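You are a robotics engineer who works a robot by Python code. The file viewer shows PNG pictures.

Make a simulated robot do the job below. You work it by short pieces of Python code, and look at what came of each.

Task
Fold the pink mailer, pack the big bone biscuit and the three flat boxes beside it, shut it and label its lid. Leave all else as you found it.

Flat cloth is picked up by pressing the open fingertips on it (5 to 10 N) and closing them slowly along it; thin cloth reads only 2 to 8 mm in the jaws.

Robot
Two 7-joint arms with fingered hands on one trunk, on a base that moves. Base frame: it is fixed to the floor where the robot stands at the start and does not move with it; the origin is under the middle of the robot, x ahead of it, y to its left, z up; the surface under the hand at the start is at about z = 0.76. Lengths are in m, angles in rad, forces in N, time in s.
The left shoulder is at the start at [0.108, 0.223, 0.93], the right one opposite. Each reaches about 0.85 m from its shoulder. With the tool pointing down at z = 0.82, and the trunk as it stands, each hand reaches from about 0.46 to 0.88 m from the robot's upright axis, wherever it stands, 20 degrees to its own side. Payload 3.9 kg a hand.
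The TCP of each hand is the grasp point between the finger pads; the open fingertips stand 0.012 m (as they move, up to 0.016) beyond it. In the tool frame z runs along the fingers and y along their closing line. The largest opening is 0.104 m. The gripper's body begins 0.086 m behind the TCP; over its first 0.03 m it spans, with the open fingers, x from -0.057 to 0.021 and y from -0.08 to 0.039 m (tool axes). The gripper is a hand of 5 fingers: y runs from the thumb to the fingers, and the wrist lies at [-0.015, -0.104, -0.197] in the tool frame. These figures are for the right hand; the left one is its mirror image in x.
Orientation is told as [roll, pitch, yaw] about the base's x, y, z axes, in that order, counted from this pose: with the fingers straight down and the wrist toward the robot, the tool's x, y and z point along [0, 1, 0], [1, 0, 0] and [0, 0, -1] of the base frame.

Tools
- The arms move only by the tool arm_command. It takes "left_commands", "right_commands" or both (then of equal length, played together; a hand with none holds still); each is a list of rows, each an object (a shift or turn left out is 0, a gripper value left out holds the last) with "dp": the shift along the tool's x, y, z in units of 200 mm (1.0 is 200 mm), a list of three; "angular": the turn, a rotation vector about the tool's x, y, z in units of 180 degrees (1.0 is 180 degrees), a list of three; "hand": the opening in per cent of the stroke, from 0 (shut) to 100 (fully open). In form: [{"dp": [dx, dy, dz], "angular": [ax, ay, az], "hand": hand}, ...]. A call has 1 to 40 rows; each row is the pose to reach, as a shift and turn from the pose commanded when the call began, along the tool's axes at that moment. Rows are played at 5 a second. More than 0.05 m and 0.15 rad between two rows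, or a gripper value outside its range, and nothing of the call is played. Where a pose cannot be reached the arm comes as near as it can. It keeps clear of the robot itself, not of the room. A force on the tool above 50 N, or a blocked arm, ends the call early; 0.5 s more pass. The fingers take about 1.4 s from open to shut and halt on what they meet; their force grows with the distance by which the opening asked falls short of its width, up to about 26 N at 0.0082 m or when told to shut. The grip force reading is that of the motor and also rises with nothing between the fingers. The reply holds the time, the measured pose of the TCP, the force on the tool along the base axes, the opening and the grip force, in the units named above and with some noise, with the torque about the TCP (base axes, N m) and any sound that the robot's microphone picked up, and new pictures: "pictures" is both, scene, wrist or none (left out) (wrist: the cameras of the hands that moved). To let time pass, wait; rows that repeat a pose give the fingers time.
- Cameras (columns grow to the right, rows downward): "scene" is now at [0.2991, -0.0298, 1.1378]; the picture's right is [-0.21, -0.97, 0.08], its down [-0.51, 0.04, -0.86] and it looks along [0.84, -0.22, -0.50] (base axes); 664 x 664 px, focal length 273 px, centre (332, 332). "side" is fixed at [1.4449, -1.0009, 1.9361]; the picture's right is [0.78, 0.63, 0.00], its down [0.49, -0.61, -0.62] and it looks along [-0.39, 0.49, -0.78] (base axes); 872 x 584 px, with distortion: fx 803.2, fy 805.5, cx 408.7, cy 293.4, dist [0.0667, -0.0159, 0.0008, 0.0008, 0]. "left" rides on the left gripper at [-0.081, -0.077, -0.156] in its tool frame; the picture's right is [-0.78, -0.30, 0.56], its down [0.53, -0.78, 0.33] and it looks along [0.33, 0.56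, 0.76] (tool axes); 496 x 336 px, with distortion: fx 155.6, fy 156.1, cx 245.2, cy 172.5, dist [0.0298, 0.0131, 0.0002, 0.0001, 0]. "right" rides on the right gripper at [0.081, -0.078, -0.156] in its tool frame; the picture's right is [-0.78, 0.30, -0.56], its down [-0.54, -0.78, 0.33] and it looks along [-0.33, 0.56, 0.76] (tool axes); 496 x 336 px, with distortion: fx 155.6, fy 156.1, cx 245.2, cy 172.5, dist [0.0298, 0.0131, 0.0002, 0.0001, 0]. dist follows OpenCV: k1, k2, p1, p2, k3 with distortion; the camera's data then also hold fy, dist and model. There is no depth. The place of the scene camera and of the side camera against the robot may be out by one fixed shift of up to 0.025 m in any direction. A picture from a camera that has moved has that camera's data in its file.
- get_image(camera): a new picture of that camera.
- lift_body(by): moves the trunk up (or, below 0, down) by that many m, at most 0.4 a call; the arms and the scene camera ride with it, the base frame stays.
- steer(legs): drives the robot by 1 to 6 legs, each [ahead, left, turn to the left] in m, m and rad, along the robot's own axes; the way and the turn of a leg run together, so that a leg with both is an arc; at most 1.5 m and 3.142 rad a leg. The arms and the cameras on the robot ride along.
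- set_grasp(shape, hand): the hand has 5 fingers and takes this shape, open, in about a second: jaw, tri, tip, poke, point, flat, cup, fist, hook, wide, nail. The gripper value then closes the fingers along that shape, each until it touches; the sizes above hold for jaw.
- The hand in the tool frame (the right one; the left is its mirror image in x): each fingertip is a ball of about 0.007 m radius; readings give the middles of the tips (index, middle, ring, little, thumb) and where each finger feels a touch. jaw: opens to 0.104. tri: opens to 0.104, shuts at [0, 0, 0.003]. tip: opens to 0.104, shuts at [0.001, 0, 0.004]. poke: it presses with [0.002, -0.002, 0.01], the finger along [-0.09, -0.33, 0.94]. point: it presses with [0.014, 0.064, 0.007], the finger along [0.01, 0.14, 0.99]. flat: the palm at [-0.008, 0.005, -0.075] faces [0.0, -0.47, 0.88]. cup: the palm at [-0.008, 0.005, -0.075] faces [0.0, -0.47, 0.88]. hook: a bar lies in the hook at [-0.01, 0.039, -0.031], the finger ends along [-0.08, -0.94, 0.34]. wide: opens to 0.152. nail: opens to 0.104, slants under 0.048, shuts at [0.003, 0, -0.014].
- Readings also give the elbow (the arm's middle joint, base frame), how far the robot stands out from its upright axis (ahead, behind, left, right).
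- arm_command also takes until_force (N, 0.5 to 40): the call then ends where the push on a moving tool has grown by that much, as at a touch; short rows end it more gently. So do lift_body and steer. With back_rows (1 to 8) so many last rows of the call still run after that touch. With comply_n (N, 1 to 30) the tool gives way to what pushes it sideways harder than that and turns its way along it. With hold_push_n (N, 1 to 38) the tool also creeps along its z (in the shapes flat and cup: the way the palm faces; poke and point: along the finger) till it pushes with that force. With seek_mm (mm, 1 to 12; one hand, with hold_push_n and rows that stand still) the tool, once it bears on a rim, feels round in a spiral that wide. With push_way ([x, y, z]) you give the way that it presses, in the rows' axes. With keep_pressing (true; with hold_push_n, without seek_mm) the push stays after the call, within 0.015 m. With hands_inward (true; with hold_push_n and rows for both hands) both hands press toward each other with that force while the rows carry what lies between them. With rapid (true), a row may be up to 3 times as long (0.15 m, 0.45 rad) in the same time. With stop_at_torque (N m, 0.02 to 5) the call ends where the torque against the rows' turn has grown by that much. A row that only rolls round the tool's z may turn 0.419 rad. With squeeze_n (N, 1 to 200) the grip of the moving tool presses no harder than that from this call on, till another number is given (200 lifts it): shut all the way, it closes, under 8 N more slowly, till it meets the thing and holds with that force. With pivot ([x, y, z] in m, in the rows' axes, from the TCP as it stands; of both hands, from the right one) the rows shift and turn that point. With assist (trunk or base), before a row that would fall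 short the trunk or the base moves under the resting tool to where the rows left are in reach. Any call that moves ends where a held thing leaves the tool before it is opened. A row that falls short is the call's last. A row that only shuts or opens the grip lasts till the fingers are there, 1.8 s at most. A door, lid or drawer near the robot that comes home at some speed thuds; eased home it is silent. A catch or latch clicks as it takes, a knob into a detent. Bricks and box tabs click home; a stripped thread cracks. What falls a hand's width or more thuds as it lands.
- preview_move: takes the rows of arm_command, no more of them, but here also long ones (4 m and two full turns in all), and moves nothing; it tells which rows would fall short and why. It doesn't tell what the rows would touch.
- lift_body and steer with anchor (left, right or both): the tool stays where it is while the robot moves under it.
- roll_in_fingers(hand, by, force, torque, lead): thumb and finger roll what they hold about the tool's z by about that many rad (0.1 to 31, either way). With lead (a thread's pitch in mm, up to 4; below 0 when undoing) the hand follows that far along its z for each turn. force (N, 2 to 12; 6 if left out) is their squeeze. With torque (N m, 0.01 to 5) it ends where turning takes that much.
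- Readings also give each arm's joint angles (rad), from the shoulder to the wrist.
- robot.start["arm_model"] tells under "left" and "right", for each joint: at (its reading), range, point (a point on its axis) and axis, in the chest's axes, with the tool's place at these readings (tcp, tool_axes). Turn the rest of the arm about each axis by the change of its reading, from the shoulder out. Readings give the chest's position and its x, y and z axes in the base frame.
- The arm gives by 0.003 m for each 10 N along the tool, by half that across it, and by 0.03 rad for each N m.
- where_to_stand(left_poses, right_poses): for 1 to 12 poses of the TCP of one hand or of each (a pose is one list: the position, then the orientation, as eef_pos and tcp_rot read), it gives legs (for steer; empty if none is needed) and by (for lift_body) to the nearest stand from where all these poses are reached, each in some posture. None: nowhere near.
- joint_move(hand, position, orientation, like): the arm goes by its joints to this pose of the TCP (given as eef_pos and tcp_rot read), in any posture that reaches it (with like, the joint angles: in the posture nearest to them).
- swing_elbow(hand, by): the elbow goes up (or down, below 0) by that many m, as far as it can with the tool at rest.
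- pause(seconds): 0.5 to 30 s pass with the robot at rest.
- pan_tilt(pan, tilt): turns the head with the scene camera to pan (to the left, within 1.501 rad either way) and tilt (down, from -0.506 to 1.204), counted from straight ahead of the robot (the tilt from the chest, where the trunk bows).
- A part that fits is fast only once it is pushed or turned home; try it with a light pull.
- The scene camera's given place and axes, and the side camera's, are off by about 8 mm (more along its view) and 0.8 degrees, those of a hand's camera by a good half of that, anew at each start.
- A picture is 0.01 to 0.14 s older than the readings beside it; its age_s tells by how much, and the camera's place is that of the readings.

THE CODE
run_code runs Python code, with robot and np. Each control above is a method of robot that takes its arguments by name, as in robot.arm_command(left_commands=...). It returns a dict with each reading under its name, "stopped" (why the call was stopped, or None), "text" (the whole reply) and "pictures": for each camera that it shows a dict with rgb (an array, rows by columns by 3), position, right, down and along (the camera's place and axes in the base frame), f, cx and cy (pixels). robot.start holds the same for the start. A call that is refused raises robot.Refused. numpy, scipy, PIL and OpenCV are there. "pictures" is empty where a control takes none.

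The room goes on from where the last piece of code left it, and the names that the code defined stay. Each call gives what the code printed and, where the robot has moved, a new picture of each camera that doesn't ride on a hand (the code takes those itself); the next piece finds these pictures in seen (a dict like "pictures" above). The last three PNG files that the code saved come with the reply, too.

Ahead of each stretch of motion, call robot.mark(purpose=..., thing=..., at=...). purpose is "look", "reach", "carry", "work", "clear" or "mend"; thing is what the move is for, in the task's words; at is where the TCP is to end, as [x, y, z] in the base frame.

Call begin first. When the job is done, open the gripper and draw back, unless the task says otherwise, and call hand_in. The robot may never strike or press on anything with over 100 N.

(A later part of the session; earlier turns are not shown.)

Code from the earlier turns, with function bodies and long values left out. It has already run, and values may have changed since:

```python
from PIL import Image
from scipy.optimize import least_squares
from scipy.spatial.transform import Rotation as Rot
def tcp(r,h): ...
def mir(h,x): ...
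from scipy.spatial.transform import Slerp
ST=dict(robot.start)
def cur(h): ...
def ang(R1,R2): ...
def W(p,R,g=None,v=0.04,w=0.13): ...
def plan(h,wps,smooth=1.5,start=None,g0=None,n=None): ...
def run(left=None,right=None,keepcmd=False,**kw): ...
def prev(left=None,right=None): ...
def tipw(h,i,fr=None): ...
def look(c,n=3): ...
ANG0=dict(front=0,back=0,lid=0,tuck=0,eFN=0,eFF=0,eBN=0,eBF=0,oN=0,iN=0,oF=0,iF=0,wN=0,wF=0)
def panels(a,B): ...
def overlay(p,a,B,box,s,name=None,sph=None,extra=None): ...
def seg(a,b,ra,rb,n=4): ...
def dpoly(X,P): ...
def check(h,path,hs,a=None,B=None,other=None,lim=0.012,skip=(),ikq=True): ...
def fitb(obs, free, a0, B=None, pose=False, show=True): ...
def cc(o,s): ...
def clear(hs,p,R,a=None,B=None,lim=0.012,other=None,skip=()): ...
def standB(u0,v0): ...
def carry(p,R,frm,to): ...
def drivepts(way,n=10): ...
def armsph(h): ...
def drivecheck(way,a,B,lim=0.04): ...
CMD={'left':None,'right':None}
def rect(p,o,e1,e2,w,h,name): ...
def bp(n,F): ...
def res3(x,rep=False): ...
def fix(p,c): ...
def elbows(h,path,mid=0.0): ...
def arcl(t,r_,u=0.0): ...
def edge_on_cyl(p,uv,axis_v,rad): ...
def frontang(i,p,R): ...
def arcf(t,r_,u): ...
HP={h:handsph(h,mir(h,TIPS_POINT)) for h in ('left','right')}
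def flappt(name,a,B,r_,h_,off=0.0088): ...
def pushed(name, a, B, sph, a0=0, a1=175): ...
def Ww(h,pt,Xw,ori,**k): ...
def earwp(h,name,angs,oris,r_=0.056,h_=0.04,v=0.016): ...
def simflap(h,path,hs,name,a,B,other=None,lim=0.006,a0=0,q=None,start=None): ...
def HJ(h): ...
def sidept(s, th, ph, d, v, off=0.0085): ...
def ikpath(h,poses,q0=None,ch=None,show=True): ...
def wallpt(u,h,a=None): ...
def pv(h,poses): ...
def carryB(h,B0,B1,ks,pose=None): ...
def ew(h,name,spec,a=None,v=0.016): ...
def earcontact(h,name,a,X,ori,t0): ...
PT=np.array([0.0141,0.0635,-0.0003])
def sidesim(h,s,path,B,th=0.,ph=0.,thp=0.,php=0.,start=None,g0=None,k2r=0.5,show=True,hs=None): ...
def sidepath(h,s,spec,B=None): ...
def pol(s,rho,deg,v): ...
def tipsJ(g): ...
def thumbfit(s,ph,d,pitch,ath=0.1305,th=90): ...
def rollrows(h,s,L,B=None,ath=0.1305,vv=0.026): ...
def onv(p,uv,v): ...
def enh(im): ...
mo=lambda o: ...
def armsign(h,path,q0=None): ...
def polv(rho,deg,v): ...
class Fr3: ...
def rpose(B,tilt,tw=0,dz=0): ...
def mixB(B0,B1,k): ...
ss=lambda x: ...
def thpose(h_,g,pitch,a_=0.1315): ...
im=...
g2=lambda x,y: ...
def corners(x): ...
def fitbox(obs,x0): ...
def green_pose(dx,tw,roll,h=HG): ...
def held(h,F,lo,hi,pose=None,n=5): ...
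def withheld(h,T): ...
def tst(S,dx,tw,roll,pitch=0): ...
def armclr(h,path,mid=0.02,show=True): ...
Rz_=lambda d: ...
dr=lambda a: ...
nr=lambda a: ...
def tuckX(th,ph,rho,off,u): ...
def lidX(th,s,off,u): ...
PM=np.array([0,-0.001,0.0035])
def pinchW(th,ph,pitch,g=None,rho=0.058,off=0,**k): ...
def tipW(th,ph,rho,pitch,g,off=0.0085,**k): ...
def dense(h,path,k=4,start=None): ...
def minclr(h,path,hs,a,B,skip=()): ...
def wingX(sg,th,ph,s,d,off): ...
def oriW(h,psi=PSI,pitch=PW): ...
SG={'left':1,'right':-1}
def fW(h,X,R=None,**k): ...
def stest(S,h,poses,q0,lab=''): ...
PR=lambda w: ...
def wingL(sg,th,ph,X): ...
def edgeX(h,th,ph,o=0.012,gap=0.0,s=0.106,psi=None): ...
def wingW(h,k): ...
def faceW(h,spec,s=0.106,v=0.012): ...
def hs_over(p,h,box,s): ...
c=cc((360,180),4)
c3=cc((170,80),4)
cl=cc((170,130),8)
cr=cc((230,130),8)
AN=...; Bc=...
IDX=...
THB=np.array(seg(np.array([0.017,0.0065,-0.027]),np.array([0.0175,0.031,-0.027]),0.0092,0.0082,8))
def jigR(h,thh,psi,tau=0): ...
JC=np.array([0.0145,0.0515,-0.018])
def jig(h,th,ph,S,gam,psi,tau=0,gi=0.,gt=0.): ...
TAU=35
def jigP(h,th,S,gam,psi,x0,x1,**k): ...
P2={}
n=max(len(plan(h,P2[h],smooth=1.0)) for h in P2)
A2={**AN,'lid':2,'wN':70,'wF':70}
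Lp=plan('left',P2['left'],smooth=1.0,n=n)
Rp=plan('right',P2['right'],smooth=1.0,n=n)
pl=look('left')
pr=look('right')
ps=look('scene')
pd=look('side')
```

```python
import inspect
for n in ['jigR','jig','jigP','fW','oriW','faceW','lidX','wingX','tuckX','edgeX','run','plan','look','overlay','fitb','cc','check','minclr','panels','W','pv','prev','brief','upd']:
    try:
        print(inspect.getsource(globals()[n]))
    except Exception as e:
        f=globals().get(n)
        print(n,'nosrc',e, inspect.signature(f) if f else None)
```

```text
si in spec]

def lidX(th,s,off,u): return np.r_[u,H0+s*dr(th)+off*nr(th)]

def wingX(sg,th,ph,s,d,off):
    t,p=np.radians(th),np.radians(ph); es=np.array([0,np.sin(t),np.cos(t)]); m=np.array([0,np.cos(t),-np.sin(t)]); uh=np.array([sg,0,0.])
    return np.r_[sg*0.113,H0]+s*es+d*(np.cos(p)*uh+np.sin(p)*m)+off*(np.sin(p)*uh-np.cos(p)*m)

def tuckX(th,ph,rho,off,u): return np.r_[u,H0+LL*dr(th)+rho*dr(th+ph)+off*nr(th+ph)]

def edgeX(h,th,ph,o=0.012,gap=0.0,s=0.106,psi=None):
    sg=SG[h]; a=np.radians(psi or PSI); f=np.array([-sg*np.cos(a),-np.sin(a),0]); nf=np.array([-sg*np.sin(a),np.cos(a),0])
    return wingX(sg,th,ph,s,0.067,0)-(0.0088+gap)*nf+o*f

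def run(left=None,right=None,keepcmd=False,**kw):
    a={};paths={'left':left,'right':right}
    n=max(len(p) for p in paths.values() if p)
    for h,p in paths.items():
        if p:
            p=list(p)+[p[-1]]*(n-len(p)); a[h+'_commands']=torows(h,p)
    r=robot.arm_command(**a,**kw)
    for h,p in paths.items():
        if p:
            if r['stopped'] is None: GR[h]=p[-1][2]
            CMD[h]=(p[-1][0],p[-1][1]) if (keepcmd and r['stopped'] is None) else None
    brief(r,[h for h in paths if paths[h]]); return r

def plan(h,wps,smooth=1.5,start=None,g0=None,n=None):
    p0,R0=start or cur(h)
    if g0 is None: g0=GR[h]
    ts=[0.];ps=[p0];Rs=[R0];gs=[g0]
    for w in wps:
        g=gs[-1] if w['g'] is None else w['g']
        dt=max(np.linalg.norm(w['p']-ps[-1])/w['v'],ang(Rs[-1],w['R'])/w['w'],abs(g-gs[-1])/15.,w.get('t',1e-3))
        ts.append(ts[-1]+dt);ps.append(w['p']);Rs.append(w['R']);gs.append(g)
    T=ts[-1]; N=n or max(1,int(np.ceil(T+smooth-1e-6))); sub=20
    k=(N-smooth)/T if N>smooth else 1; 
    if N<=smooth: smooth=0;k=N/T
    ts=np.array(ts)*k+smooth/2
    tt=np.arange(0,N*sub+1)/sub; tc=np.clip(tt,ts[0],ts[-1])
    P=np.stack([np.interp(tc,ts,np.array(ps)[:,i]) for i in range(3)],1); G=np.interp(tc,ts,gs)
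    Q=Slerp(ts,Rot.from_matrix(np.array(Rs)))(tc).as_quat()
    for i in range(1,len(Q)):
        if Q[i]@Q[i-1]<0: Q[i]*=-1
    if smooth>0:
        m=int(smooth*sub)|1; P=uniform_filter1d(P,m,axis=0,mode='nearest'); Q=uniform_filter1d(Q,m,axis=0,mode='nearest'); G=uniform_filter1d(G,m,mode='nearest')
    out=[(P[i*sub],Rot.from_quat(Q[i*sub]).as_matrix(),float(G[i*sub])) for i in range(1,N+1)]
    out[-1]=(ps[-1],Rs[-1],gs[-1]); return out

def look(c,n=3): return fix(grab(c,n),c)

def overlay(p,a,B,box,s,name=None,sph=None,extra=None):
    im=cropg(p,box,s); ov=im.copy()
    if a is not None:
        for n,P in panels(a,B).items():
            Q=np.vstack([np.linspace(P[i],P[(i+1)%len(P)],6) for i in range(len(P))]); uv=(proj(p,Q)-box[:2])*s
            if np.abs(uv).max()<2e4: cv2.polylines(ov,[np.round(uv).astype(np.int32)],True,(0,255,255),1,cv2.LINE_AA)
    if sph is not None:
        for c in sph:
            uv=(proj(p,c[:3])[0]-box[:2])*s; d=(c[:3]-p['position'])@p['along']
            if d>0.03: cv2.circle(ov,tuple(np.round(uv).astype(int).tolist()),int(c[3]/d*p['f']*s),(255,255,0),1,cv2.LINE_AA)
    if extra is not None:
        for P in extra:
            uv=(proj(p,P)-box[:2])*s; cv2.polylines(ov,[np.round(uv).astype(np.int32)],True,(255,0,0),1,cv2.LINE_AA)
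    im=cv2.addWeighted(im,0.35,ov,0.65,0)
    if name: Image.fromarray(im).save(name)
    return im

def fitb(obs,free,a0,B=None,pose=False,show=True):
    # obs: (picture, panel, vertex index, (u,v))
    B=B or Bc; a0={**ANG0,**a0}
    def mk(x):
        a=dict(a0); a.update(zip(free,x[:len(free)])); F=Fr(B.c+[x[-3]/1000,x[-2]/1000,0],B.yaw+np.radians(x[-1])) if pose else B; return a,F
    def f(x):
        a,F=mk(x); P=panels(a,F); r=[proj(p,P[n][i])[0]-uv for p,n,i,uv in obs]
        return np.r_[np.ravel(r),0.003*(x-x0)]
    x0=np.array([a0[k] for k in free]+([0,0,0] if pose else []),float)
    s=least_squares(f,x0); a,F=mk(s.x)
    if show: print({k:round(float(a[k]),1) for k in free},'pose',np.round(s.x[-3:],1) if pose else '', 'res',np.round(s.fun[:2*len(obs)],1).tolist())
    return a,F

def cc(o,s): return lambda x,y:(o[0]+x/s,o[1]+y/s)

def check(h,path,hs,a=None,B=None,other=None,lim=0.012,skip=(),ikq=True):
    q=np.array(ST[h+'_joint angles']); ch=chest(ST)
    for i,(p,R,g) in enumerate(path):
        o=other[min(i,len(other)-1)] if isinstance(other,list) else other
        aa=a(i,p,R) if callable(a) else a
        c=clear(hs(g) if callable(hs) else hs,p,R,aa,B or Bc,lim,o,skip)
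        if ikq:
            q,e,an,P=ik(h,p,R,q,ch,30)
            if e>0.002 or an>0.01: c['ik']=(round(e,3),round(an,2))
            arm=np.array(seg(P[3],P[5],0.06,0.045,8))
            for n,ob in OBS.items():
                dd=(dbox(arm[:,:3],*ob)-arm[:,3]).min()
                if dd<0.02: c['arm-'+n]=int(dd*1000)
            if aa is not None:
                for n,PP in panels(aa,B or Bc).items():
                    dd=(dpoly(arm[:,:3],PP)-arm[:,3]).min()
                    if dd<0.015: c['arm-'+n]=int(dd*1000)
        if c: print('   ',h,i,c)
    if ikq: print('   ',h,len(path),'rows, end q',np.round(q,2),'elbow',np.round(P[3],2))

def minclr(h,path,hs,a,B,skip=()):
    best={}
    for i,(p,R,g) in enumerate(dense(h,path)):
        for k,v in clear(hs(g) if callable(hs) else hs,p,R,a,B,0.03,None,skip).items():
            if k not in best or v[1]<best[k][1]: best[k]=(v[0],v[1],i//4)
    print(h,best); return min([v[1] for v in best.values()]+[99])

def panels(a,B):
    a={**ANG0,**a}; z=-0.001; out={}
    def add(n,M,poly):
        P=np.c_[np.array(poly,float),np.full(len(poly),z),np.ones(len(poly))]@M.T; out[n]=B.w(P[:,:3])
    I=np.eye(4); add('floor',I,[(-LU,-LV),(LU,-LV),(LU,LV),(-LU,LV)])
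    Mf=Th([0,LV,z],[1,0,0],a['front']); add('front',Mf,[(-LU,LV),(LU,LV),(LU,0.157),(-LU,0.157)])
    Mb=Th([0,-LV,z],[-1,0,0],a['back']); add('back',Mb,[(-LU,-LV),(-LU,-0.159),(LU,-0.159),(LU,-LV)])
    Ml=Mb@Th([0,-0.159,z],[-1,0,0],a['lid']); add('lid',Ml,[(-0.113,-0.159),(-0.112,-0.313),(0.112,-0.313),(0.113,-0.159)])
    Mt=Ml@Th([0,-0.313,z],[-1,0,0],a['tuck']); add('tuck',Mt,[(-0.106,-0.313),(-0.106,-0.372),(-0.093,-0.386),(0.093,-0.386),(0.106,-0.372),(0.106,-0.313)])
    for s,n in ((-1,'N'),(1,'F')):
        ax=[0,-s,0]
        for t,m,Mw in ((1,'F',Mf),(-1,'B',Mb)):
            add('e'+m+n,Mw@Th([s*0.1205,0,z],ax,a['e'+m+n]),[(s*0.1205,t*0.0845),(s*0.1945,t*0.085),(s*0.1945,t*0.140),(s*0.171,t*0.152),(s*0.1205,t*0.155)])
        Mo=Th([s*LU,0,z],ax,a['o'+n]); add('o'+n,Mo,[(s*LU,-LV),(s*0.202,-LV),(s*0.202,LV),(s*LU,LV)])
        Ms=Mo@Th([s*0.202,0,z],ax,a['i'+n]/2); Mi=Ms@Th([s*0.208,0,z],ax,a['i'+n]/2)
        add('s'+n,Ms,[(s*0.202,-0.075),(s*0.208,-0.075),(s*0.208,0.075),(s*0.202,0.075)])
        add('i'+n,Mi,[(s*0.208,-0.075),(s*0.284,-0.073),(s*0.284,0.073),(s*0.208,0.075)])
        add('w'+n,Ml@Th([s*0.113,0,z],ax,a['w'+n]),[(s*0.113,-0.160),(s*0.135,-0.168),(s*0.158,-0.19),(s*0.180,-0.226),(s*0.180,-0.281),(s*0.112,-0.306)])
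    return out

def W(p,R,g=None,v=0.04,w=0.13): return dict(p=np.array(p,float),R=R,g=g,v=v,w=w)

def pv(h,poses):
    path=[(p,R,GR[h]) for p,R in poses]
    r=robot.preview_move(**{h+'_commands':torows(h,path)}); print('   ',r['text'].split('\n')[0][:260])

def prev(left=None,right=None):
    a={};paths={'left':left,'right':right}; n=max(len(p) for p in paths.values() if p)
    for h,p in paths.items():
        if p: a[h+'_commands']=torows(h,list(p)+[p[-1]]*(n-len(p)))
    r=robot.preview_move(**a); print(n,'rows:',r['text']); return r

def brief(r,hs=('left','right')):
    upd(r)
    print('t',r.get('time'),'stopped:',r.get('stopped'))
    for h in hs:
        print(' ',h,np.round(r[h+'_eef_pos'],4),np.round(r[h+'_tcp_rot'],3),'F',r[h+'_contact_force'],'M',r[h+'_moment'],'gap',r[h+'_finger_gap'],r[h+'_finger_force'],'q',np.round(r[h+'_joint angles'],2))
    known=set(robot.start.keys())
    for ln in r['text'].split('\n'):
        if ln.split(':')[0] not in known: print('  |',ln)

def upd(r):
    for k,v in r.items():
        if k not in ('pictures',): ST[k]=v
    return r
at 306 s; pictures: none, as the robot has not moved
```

```python
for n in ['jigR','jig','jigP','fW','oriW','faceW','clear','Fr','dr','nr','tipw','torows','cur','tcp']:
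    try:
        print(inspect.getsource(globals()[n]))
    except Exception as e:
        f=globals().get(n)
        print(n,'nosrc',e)
print(JC,TAU,PT,PM,ANG0)
print(np.round(HP['right'],4))
ps=look('scene'); pd=look('side'); pl=look('left'); pr=look('right')
a_now={**AN,'lid':1,'wN':66,'wF':66,'tuck':80}
overlay(ps,a_now,Bc,(360,180,640,400),4,'a.png')
overlay(pd,a_now,Bc,(170,80,430,310),4,'b.png')
im=np.hstack([overlay(pl,a_now,Bc,(170,60,400,300),3.3),overlay(pr,a_now,Bc,(100,60,330,300),3.3)]); Image.fromarray(im).save('c.png')
```

```text
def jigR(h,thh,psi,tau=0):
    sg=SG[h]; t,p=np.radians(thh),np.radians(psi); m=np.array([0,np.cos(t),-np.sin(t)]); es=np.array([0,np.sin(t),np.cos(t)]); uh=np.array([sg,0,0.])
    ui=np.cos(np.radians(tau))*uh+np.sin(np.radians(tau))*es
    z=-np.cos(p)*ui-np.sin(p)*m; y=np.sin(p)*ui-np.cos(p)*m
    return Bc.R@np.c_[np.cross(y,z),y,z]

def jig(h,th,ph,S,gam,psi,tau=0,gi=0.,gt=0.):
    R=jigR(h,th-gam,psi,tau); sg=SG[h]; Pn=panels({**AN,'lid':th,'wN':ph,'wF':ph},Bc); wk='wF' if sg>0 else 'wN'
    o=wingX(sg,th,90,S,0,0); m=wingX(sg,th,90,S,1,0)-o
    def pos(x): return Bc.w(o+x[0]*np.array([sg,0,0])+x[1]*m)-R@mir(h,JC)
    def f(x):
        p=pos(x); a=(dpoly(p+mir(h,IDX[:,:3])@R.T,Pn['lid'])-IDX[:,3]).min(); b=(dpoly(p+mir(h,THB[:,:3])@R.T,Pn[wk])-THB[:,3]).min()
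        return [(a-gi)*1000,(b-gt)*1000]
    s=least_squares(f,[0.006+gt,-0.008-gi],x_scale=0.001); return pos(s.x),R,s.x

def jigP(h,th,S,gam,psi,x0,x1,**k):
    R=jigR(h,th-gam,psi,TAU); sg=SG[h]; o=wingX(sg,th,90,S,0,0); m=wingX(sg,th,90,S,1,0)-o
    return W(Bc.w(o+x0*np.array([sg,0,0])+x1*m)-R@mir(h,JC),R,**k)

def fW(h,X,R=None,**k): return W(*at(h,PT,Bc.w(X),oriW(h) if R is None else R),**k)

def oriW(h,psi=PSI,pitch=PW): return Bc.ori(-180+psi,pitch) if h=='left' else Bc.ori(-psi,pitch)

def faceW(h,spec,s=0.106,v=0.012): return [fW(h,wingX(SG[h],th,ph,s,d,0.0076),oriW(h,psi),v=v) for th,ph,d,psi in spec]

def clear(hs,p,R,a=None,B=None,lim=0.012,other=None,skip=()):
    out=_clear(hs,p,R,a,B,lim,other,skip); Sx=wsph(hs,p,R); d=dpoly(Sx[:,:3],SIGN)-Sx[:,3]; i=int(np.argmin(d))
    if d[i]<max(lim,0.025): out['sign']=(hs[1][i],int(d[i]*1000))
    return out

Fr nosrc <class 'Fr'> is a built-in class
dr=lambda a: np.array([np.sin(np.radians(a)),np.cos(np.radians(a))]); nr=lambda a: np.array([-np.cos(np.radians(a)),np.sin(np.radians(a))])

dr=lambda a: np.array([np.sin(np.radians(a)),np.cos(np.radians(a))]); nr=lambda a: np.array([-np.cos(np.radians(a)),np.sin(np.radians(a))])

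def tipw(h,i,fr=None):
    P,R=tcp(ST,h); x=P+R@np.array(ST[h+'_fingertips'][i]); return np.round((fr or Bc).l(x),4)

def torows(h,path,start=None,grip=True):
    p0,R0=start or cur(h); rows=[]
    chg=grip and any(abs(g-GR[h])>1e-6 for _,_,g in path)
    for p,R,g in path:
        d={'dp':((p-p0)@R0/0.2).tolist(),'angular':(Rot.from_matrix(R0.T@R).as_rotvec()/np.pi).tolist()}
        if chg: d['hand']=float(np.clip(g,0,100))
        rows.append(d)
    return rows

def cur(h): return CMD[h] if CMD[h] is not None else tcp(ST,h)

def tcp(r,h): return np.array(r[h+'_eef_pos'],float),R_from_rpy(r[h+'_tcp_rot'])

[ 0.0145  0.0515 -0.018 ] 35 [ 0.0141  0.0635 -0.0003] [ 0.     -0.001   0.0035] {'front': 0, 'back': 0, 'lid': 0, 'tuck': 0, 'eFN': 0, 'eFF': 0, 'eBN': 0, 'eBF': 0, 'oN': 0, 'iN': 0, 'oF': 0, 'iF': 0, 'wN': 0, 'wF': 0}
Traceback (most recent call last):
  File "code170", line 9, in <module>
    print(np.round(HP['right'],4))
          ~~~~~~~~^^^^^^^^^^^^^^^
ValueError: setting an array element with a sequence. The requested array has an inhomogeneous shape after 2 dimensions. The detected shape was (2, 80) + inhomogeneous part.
at 306 s; pictures: none, as the robot has not moved
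```

```python
ps=look('scene'); pd=look('side'); pl=look('left'); pr=look('right')
a_now={**AN,'lid':1,'wN':66,'wF':66,'tuck':80}
overlay(ps,a_now,Bc,(360,180,640,400),4,'a.png')
overlay(pd,a_now,Bc,(170,80,430,310),4,'b.png')
im=np.hstack([overlay(pl,a_now,Bc,(170,60,400,300),3.3),overlay(pr,a_now,Bc,(100,60,330,300),3.3)]); Image.fromarray(im).save('c.png')
print(AN, Bc.c, Bc.yaw)
for h in ('left','right'):
    print(h, tipw(h,0), tipw(h,4), ST[h+'_contact_force'], ST[h+'_fingertips'])
```

```text
{'front': 90, 'back': np.float64(90.16537670508347), 'lid': np.float64(6.638538200725605), 'tuck': np.float64(80.81855386569609), 'eFN': 90, 'eFF': 90, 'eBN': 90, 'eBF': 90, 'oN': 90, 'iN': 180, 'oF': 90, 'iF': 180, 'wN': np.float64(101.91892776118074), 'wF': np.float64(100.71679932023471)} [ 0.60523873 -0.24667065  0.7629511 ] 0.0007905552946946267
left [ 0.1309 -0.0951  0.1799] [ 0.1455 -0.059   0.1943] [0.5, -0.1, 0.3] [[-0.0142, 0.0623, -0.0002], [0.0095, -0.0077, -0.0579], [0.0248, -0.0092, -0.0636], [0.0364, -0.0099, -0.0667], [-0.0186, 0.0308, -0.027]]
right [-0.134  -0.0959  0.1752] [-0.1488 -0.0593  0.1888] [0.9, 0.5, 0.1] [[0.0138, 0.0629, -0.0007], [-0.0093, -0.0073, -0.0578], [-0.0249, -0.009, -0.063], [-0.0367, -0.0091, -0.0667], [0.0173, 0.0309, -0.0272]]
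at 306 s; pictures: a.png, b.png, c.png
```

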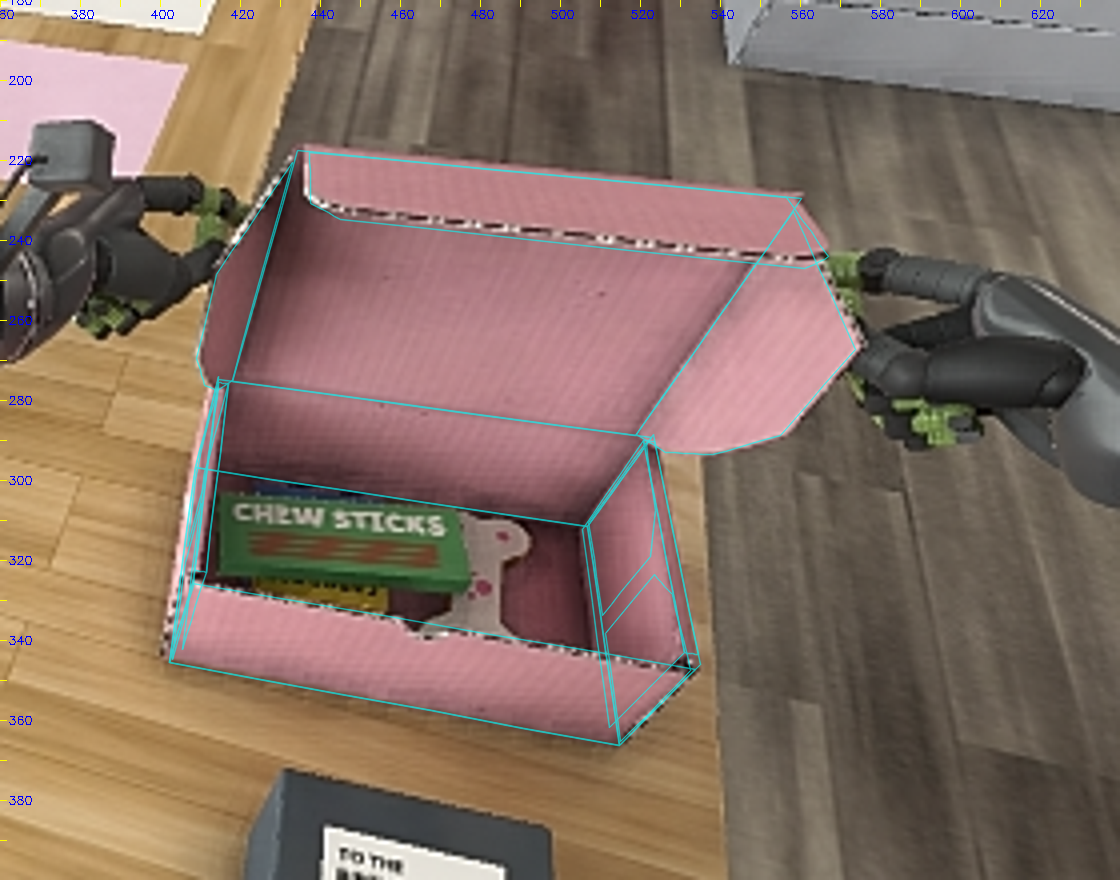

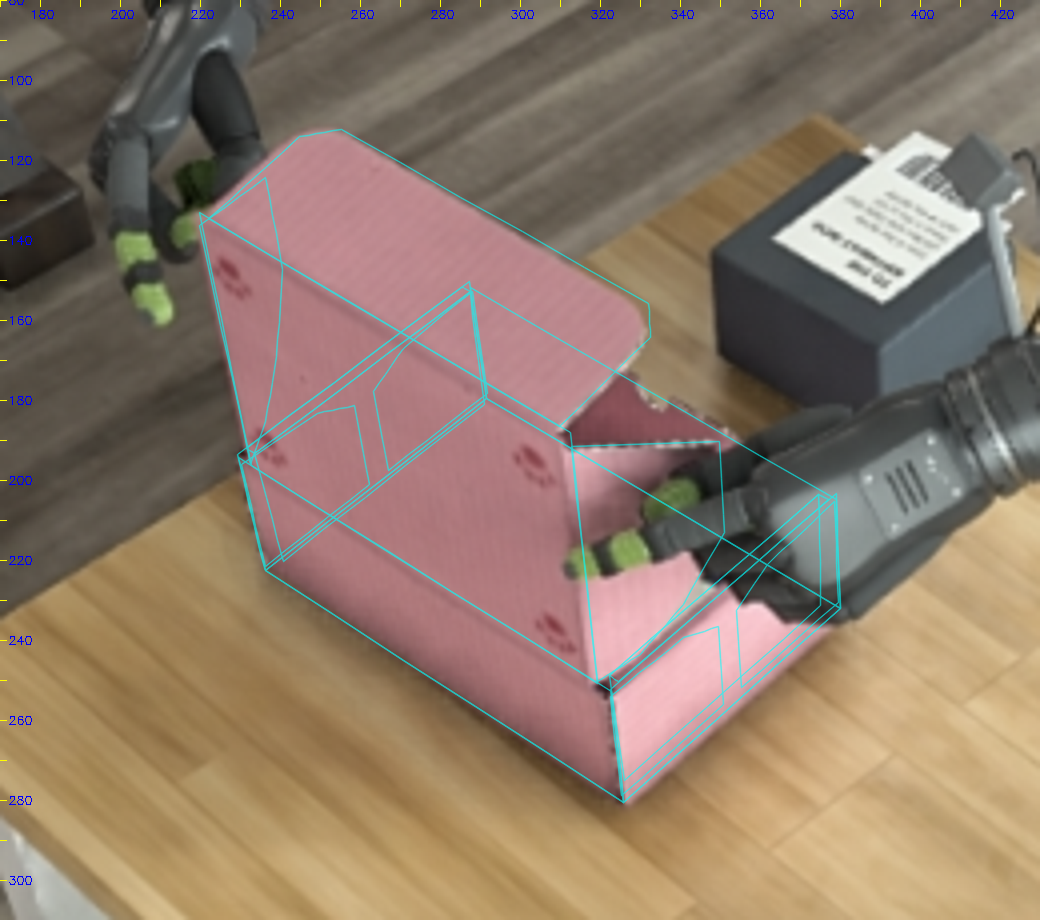

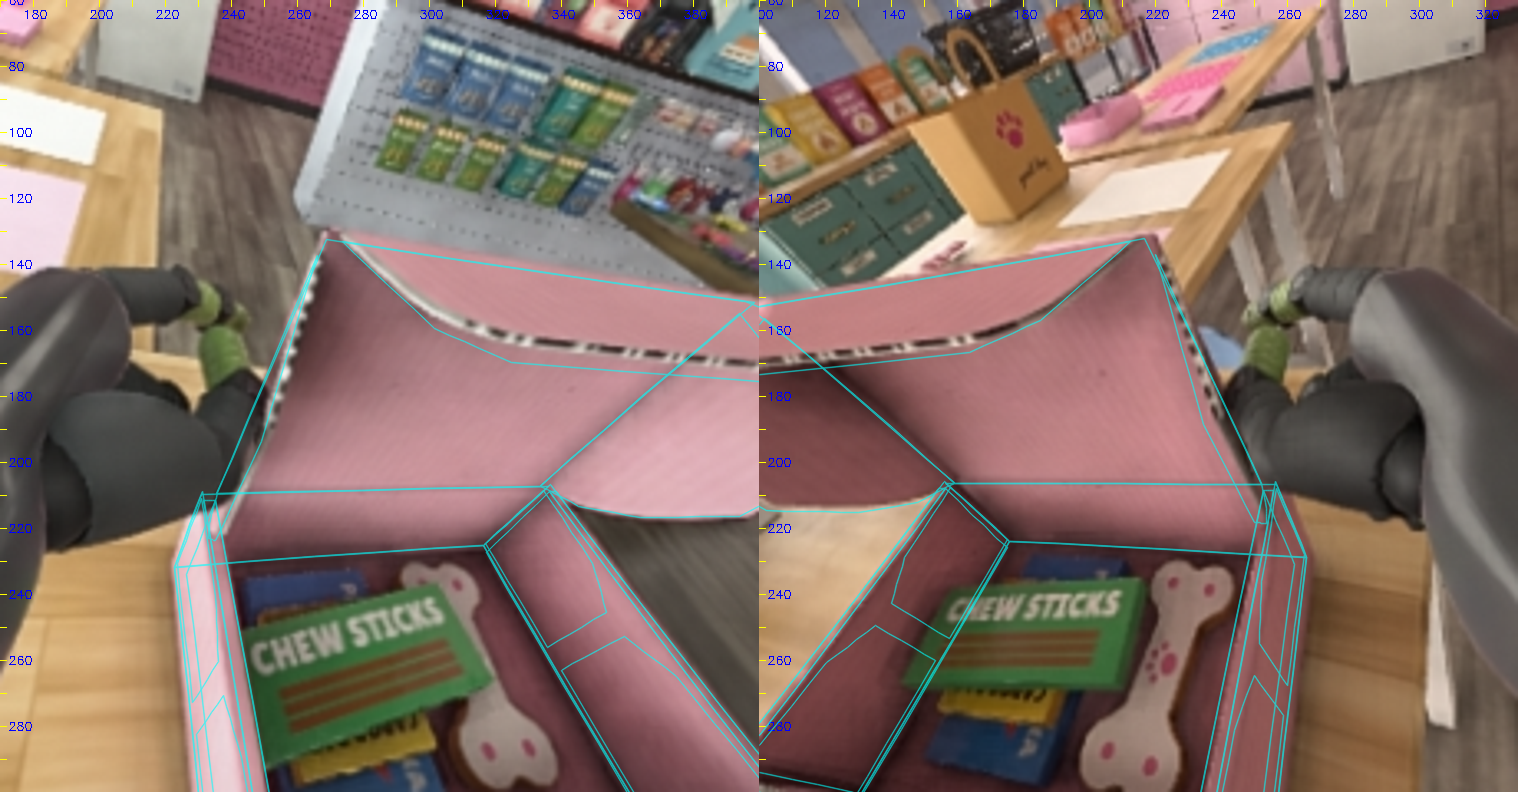

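```python
r=robot.get_image(camera='scene'); print([k for k in r.keys()][:12])
for h in ('left','right'):
    print(h,np.round(Bc.R.T@(tcp(ST,h)[0]-CMD[h][0]),4), np.round(Rot.from_matrix(CMD[h][1].T@tcp(ST,h)[1]).as_rotvec(),4))
spec=[(3,0.108,0,98),(12,0.105,4,98),(20,0.103,8,98),(28,0.10,12,98),(38,0.099,17,97),(47,0.098,22,96),(55,0.098,26,95)]
for th,S,gam,ph in spec:
    for h in ('left','right'):
        p,R,x=jig(h,th,ph,S,gam,10,TAU)
        c=clear(HP[h],p,R,{**AN,'lid':th,'wN':ph,'wF':ph,'tuck':78},Bc,0.012)
        print(th,h,np.round(x,4),np.round(Bc.l(p),3),c)
```

```text
['stopped', 'text', 'taken', 'pictures']
left [-0.0009 -0.0003  0.0032] [0.0048 0.0092 0.0053]
right [-0.001  -0.0005 -0.0012] [ 0.0027 -0.003   0.0022]
3 left [0.0042 0.0016] [ 0.104 -0.027  0.155] {'lid': ('idx2', -1), 'wF': ('idx2', -2)}
3 right [0.0042 0.0016] [-0.104 -0.027  0.155] {'lid': ('idx3', 0), 'wN': ('idx3', -1)}
12 left [0.0043 0.0014] [ 0.104 -0.014  0.146] {'lid': ('idx3', -1), 'wF': ('idx2', -2)}
12 right [0.0043 0.0014] [-0.104 -0.014  0.146] {'lid': ('idx3', 0), 'wN': ('idx3', -1)}
20 left [0.0044 0.0013] [ 0.104 -0.003  0.137] {'lid': ('idx3', -1), 'wF': ('idx3', -2)}
20 right [0.0044 0.0013] [-0.104 -0.003  0.137] {'lid': ('idx3', -1), 'wN': ('idx3', -1)}
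28 left [0.0045 0.001 ] [0.104 0.006 0.126] {'lid': ('idx3', -1), 'wF': ('idx3', -2)}
28 right [0.0045 0.001 ] [-0.104  0.006  0.126] {'lid': ('idx3', -1), 'wN': ('idx3', -1)}
38 left [0.0055 0.0009] [0.105 0.016 0.112] {'lid': ('idx3', -1), 'wF': ('idx3', -2)}
38 right [0.0055 0.0009] [-0.105  0.016  0.112] {'lid': ('idx3', -1), 'wN': ('idx3', -1)}
47 left [0.0064 0.0005] [0.106 0.023 0.099] {'lid': ('idx3', -1), 'wF': ('idx3', -2)}
47 right [0.0064 0.0005] [-0.106  0.023  0.099] {'lid': ('idx3', 0), 'wN': ('idx3', -1)}
55 left [0.0073 0.0001] [0.107 0.028 0.087] {'lid': ('idx3', 0), 'wF': ('idx3', -1)}
55 right [0.0073 0.0001] [-0.107  0.028  0.087] {'lid': ('idx3', 0), 'wN': ('idx3', -1)}
at 306 s; pictures: none, as the robot has not moved
```

```python
off={'left':np.array([-0.0013,0.0003,0.003]),'right':np.array([-0.0011,-0.0002,-0.0014])}
for h in off: CMD[h]=(CMD[h][0]+Bc.R@off[h],CMD[h][1])
PA={}
for h in ('left','right'):
    w=[jigP(h,2,0.108,0,10,0.0048,-0.004,v=0.006),jigP(h,4,0.108,0,10,0.0042,0.0014,v=0.005),jigP(h,10,0.106,3,10,0.0043,0.0014,v=0.007),jigP(h,16,0.104,6,10,0.0044,0.0013,v=0.007)]
    PA[h]=plan(h,w,smooth=1.5)
    check(h,PA[h],HP[h],None,Bc,lim=0.012)
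r=prev(PA['left'],PA['right'])
if 'fall short' not in r['text'] or 'no row' in r['text'].lower() or 'all' in r['text'].lower():
    robot.mark(purpose='work',thing='pink mailer: fold the lid wings in and lower the lid',at=PA['left'][-1][0].tolist())
    r=run(PA['left'],PA['right'],keepcmd=True)
    ps=look('scene'); pd=look('side'); pl=look('left'); pr=look('right')
    a_now={**AN,'lid':16,'wN':98,'wF':98,'tuck':77}
    overlay(ps,a_now,Bc,(360,180,640,400),4,'a.png')
    overlay(pd,a_now,Bc,(170,80,430,310),4,'b.png')
    im=np.hstack([overlay(pl,a_now,Bc,(170,60,400,300),3.3),overlay(pr,a_now,Bc,(100,60,330,300),3.3)]); Image.fromarray(im).save('c.png')
```

```text
left 11 rows, end q [ 0.85  0.78 -1.07  1.84 -0.01 -0.6   2.09] elbow [1.13 0.04 0.97]
    right 11 rows, end q [ 0.88  0.6  -0.77  1.29  1.8  -0.55  0.06] elbow [0.31 0.2  0.96]
11 rows: every row is in reach
left fingertips at the last pose, as now bent (base frame): [[0.71, -0.313, 0.931], [0.761, -0.236, 0.924], [0.774, -0.235, 0.913], [0.784, -0.235, 0.906], [0.727, -0.276, 0.94]]
right fingertips at the last pose, as now bent (base frame): [[0.502, -0.314, 0.935], [0.451, -0.235, 0.928], [0.439, -0.234, 0.918], [0.429, -0.234, 0.91], [0.486, -0.275, 0.943]]
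t 308.5 stopped: None
  left [ 0.7119 -0.2554  0.9021] [-0.987 -0.274 -1.429] F [2.1, -1.0, 1.6] M [-0.06, 0.09, 0.02] gap 0.0 0.0 q [ 1.19  0.85 -1.53  1.84 -0.21 -0.62  2.54]
  right [ 0.5001 -0.2553  0.9075] [ 0.989 -0.272 -1.715] F [-1.5, 0.5, 1.0] M [-0.04, -0.06, -0.01] gap 0.0961 0.1 q [ 0.99  0.67 -0.98  1.31  1.98 -0.44  0.01]
  | left_touch: [[-0.015, 0.0577, -0.0098], -, -, -, [-0.0209, 0.0073, -0.0204]]
  | right_touch: [-, -, -, -, [0.0218, 0.0081, -0.0202]]
  | left joints allow a turn about the tool's z of: [0.524, -2.094]
  | right joints allow a turn about the tool's z of: [0.0, -1.047]
at 308 s; pictures: scene, side, a.png, b.png, c.png
```

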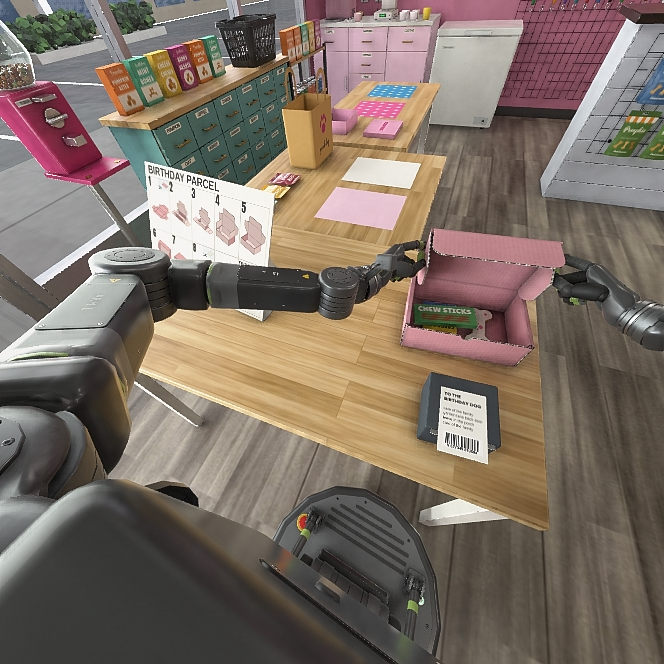

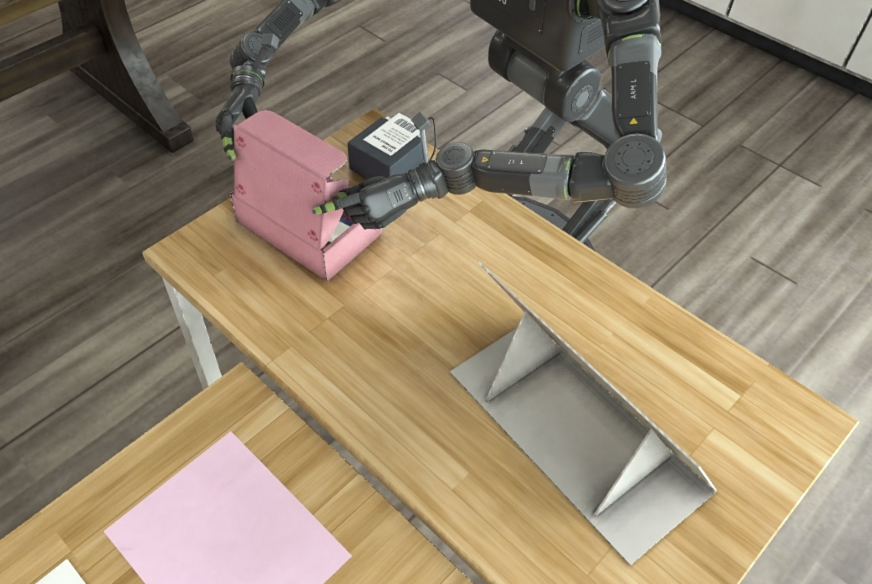

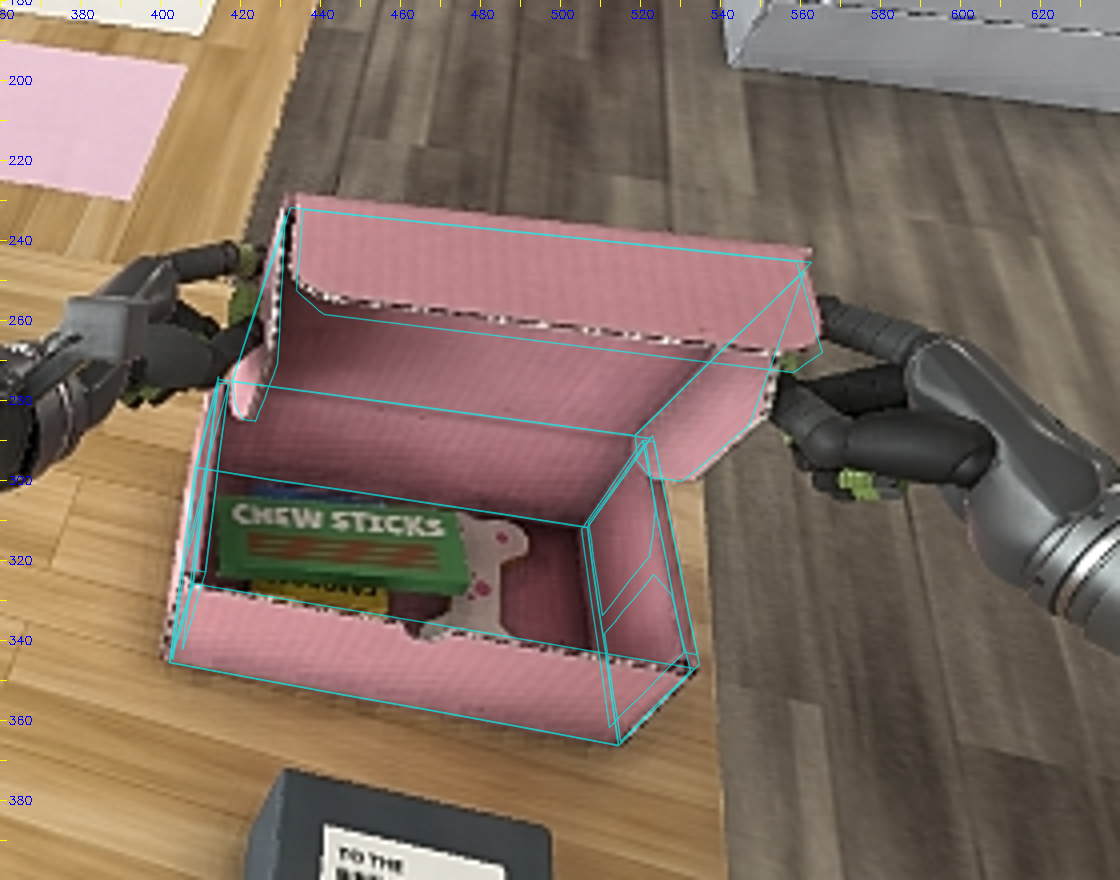

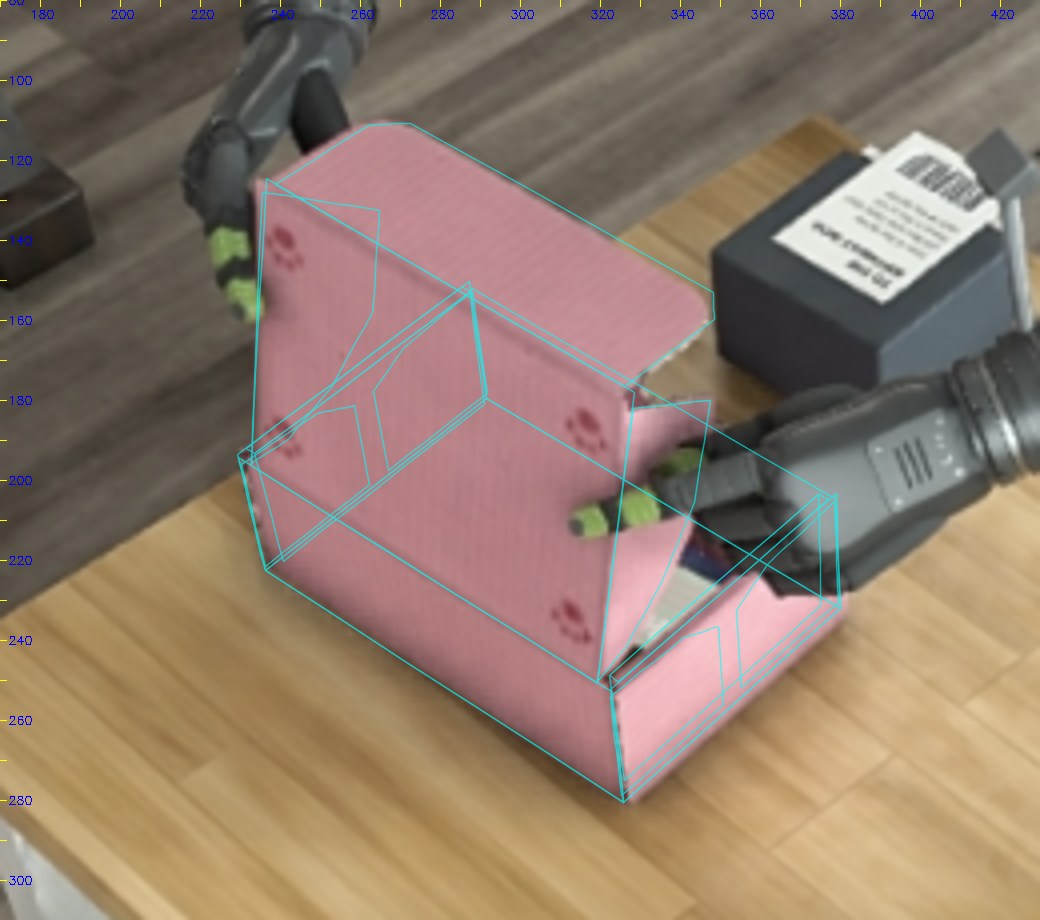

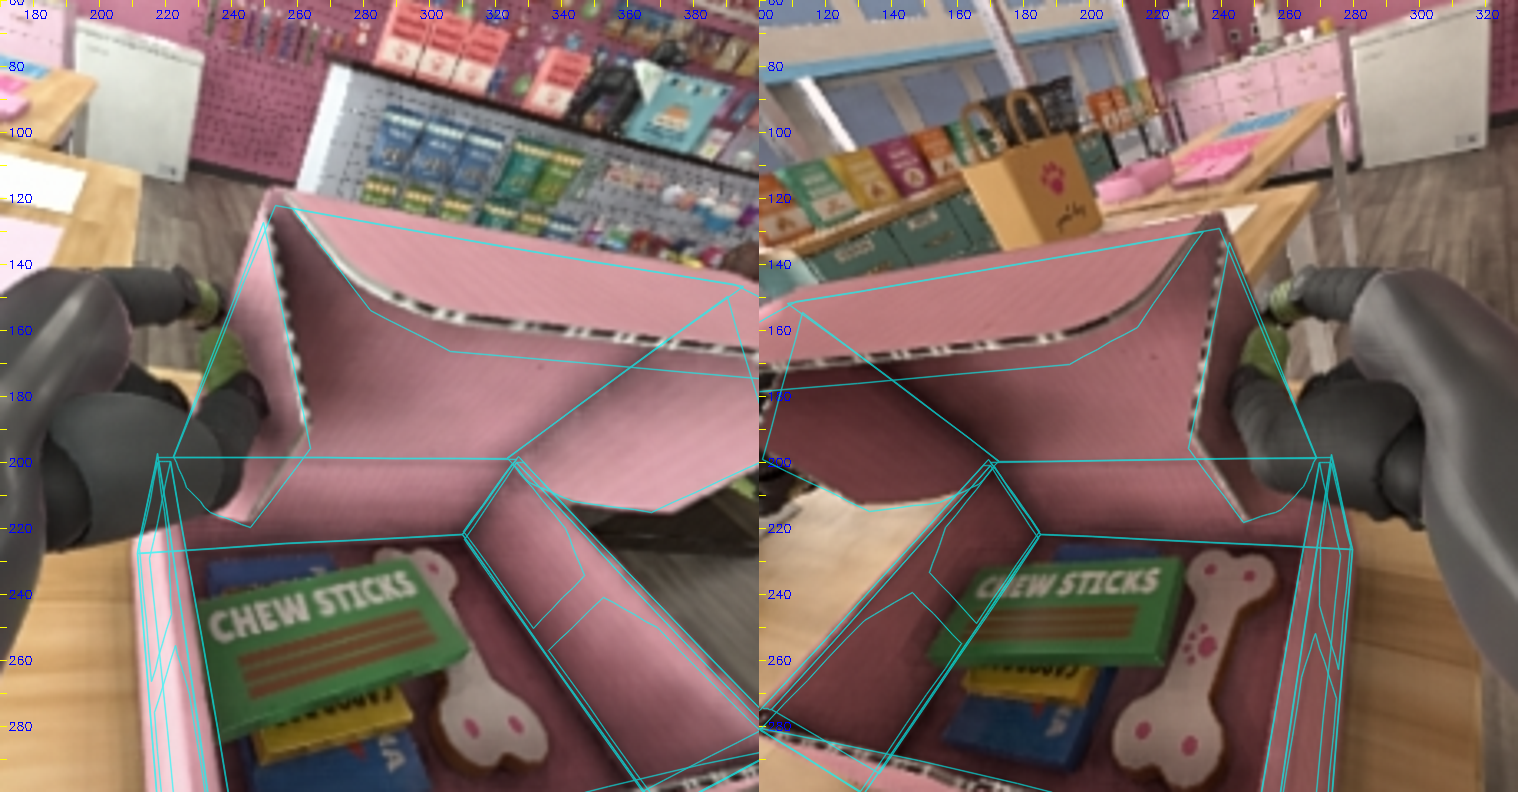

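```python
for h in ('left','right'):
    print(h,np.round(Bc.R.T@(tcp(ST,h)[0]-CMD[h][0]),4), np.round(Rot.from_matrix(CMD[h][1].T@tcp(ST,h)[1]).as_rotvec(),4), tipw(h,0), tipw(h,4))
cs=cc((360,180),4); cd=cc((170,80),4); cl=cc((170,60),3.3); cr=lambda x,y:cc((100,60),3.3)(x-759,y)
obs=[(ps,'lid',2,cs(288,196)),(ps,'lid',1,cs(811,250)),(pd,'lid',1,cd(256,181)),(pd,'lid',2,cd(624,396)),
     (ps,'tuck',3,cs(322,304)),(ps,'tuck',2,cs(795,354)),(ps,'floor',2,cs(168,660)),(ps,'floor',3,cs(619,745)),(pd,'floor',0,cd(265,570)),(pd,'floor',1,cd(624,802)),
     (pl,'wF',4,cl(306,436)),(pl,'wF',3,cl(250,520)),(pr,'wN',4,cr(1192,434)),(pr,'wN',3,cr(1243,518))]
a1,B1=fitb(obs,['lid','tuck','wN','wF'],a_now,Bc,pose=True)
```

```text
left [ 0.0028 -0.0004 -0.0027] [0.005  0.0039 0.0051] [ 0.1072 -0.0671  0.1678] [ 0.1225 -0.0277  0.1752]
right [-0.0013 -0.0001  0.0027] [ 0.0029 -0.003  -0.0013] [-0.1065 -0.0663  0.1729] [-0.1212 -0.0281  0.1819]
{'lid': 14.2, 'tuck': 77.0, 'wN': 97.0, 'wF': 97.3} pose [0.3 0.1 0.1] res [0.6, 0.9, -0.3, 0.8, 0.6, 0.1, 0.8, -0.0, 1.0, -0.6, -0.0, 0.9, 0.1, 0.6, -0.3, -0.0, 0.0, 0.2, 0.1, -0.1, 0.2, -1.1, -0.4, -0.1, -0.2, 0.2, 0.4, -0.9]
at 308 s; pictures: none, as the robot has not moved
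```

```python
CMD['left']=(CMD['left'][0]+Bc.R@np.array([0.0005,0,-0.0027]),CMD['left'][1]); CMD['right']=(CMD['right'][0]+Bc.R@np.array([0,0,0.0024]),CMD['right'][1])
PB={}
for h in ('left','right'):
    w=[jigP(h,28,0.101,12,10,0.0045,0.0011,v=0.006),jigP(h,38,0.0995,17,10,0.0048,0.0009,v=0.006),jigP(h,47,0.0985,22,10,0.0052,0.0005,v=0.006),jigP(h,56,0.098,26,10,0.006,0.0,v=0.006)]
    PB[h]=plan(h,w,smooth=1.5)
    check(h,PB[h],HP[h],None,Bc,lim=0.015)
    print(clear(HP[h],*PB[h][-1][:2],{**AN,'lid':56,'wN':96,'wF':96,'tuck':77},Bc,0.03))
    print('wrist',np.round(PB[h][-1][0]+PB[h][-1][1]@mir(h,np.array([-0.015,-0.104,-0.197])),3))
r=prev(PB['left'],PB['right'])
```

```text
left 13 rows, end q [ 0.28  0.5  -0.61  1.76 -0.88 -0.26  2.19] elbow [1.08 0.15 0.85]
{'front': ('th1', 29), 'lid': ('idx3', -1), 'tuck': ('th2', 29), 'eFF': ('mid2', 20), 'oF': ('mid2', 14), 'sF': ('mid2', 14), 'iF': ('mid2', 20), 'wF': ('idx3', -2)}
wrist [ 0.863 -0.055  0.856]
    right 14 rows, end q [ 0.49  0.33 -0.22  1.25  1.95 -0.72 -0.74] elbow [0.39 0.24 0.86]
{'front': ('th1', 29), 'lid': ('idx3', 0), 'tuck': ('th2', 30), 'eFN': ('mid2', 20), 'oN': ('mid2', 14), 'sN': ('mid2', 14), 'iN': ('mid2', 19), 'wN': ('idx3', -1)}
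wrist [ 0.347 -0.056  0.856]
14 rows: every row is in reach
left fingertips at the last pose, as now bent (base frame): [[0.712, -0.265, 0.895], [0.763, -0.193, 0.861], [0.776, -0.196, 0.851], [0.786, -0.198, 0.843], [0.728, -0.225, 0.888]]
right fingertips at the last pose, as now bent (base frame): [[0.5, -0.264, 0.894], [0.449, -0.192, 0.86], [0.437, -0.195, 0.85], [0.427, -0.197, 0.843], [0.485, -0.225, 0.889]]
at 308 s; pictures: scene, side
```

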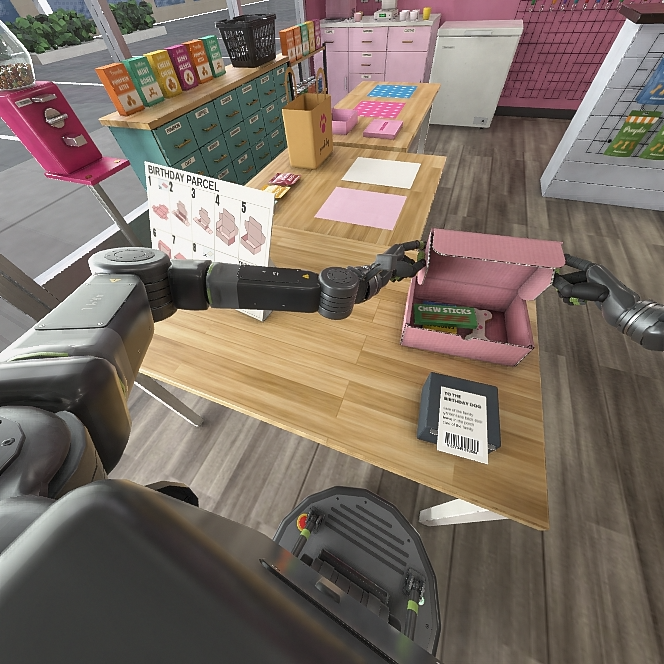

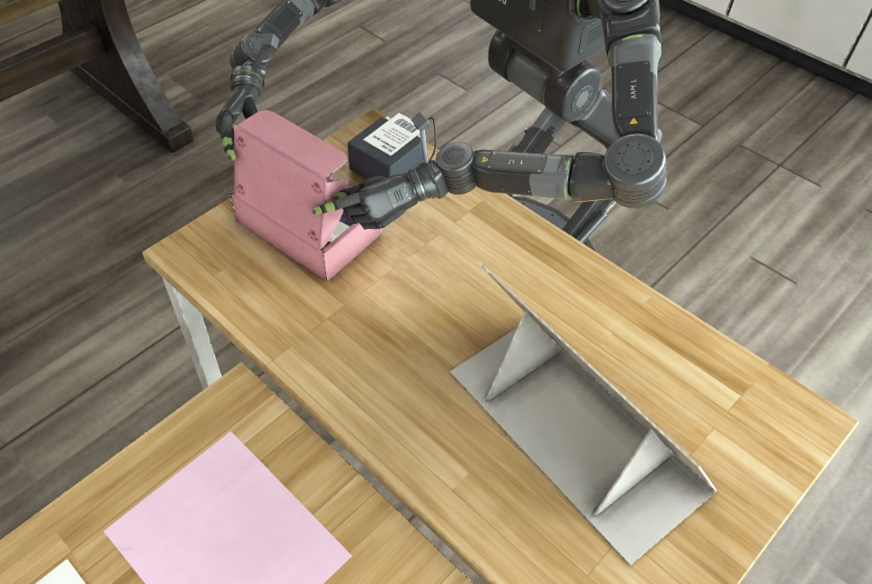

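```python
for h in ('left','right'):
    w=[jigP(h,28,0.101,12,10,0.0045,0.0011,v=0.006),jigP(h,38,0.0995,17,10,0.0048,0.0009,v=0.006),jigP(h,47,0.0985,22,10,0.0052,0.0005,v=0.006),jigP(h,56,0.098,26,10,0.006,0.0,v=0.006)]
    PB[h]=plan(h,w,smooth=1.5,n=14)
robot.mark(purpose='work',thing='pink mailer: lower the lid with the wings inside the side walls',at=PB['left'][-1][0].tolist())
r=run(PB['left'],PB['right'],keepcmd=True,until_force=7)
ps=look('scene'); pd=look('side'); pl=look('left'); pr=look('right')
a_now={**AN,'lid':54,'wN':96,'wF':96,'tuck':77}
overlay(ps,a_now,Bc,(360,200,640,420),4,'a.png')
overlay(pd,a_now,Bc,(170,80,430,310),4,'b.png')
im=np.hstack([overlay(pl,a_now,Bc,(170,60,400,300),3.3),overlay(pr,a_now,Bc,(100,60,330,300),3.3)]); Image.fromarray(im).save('c.png')
```

```text
t 312.0 stopped: None
  left [ 0.7113 -0.2202  0.8479] [-1.046 -0.622 -1.41 ] F [0.1, -1.0, 1.7] M [-0.08, 0.08, -0.08] gap 0.096 0.1 q [ 0.77  0.78 -1.34  1.76 -1.06 -0.69  2.82]
  right [ 0.4992 -0.218   0.8502] [ 1.052 -0.623 -1.744] F [-0.4, 0.2, 2.8] M [-0.08, 0.0, 0.04] gap 0.0961 0.0 q [ 0.54  0.47 -0.46  1.26  2.25 -0.59 -0.87]
  | left_touch: [[-0.0115, 0.0552, -0.0043], -, -, -, [-0.0233, 0.0281, -0.0196]]
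  | right_touch: [[0.012, 0.0564, -0.006], -, -, -, [0.0212, 0.0079, -0.0216]]
  | left joints allow a turn about the tool's z of: [0.349, -2.967]
  | right joints allow a turn about the tool's z of: [0.349, -1.047]
at 312 s; pictures: scene, side, a.png, b.png, c.png
```

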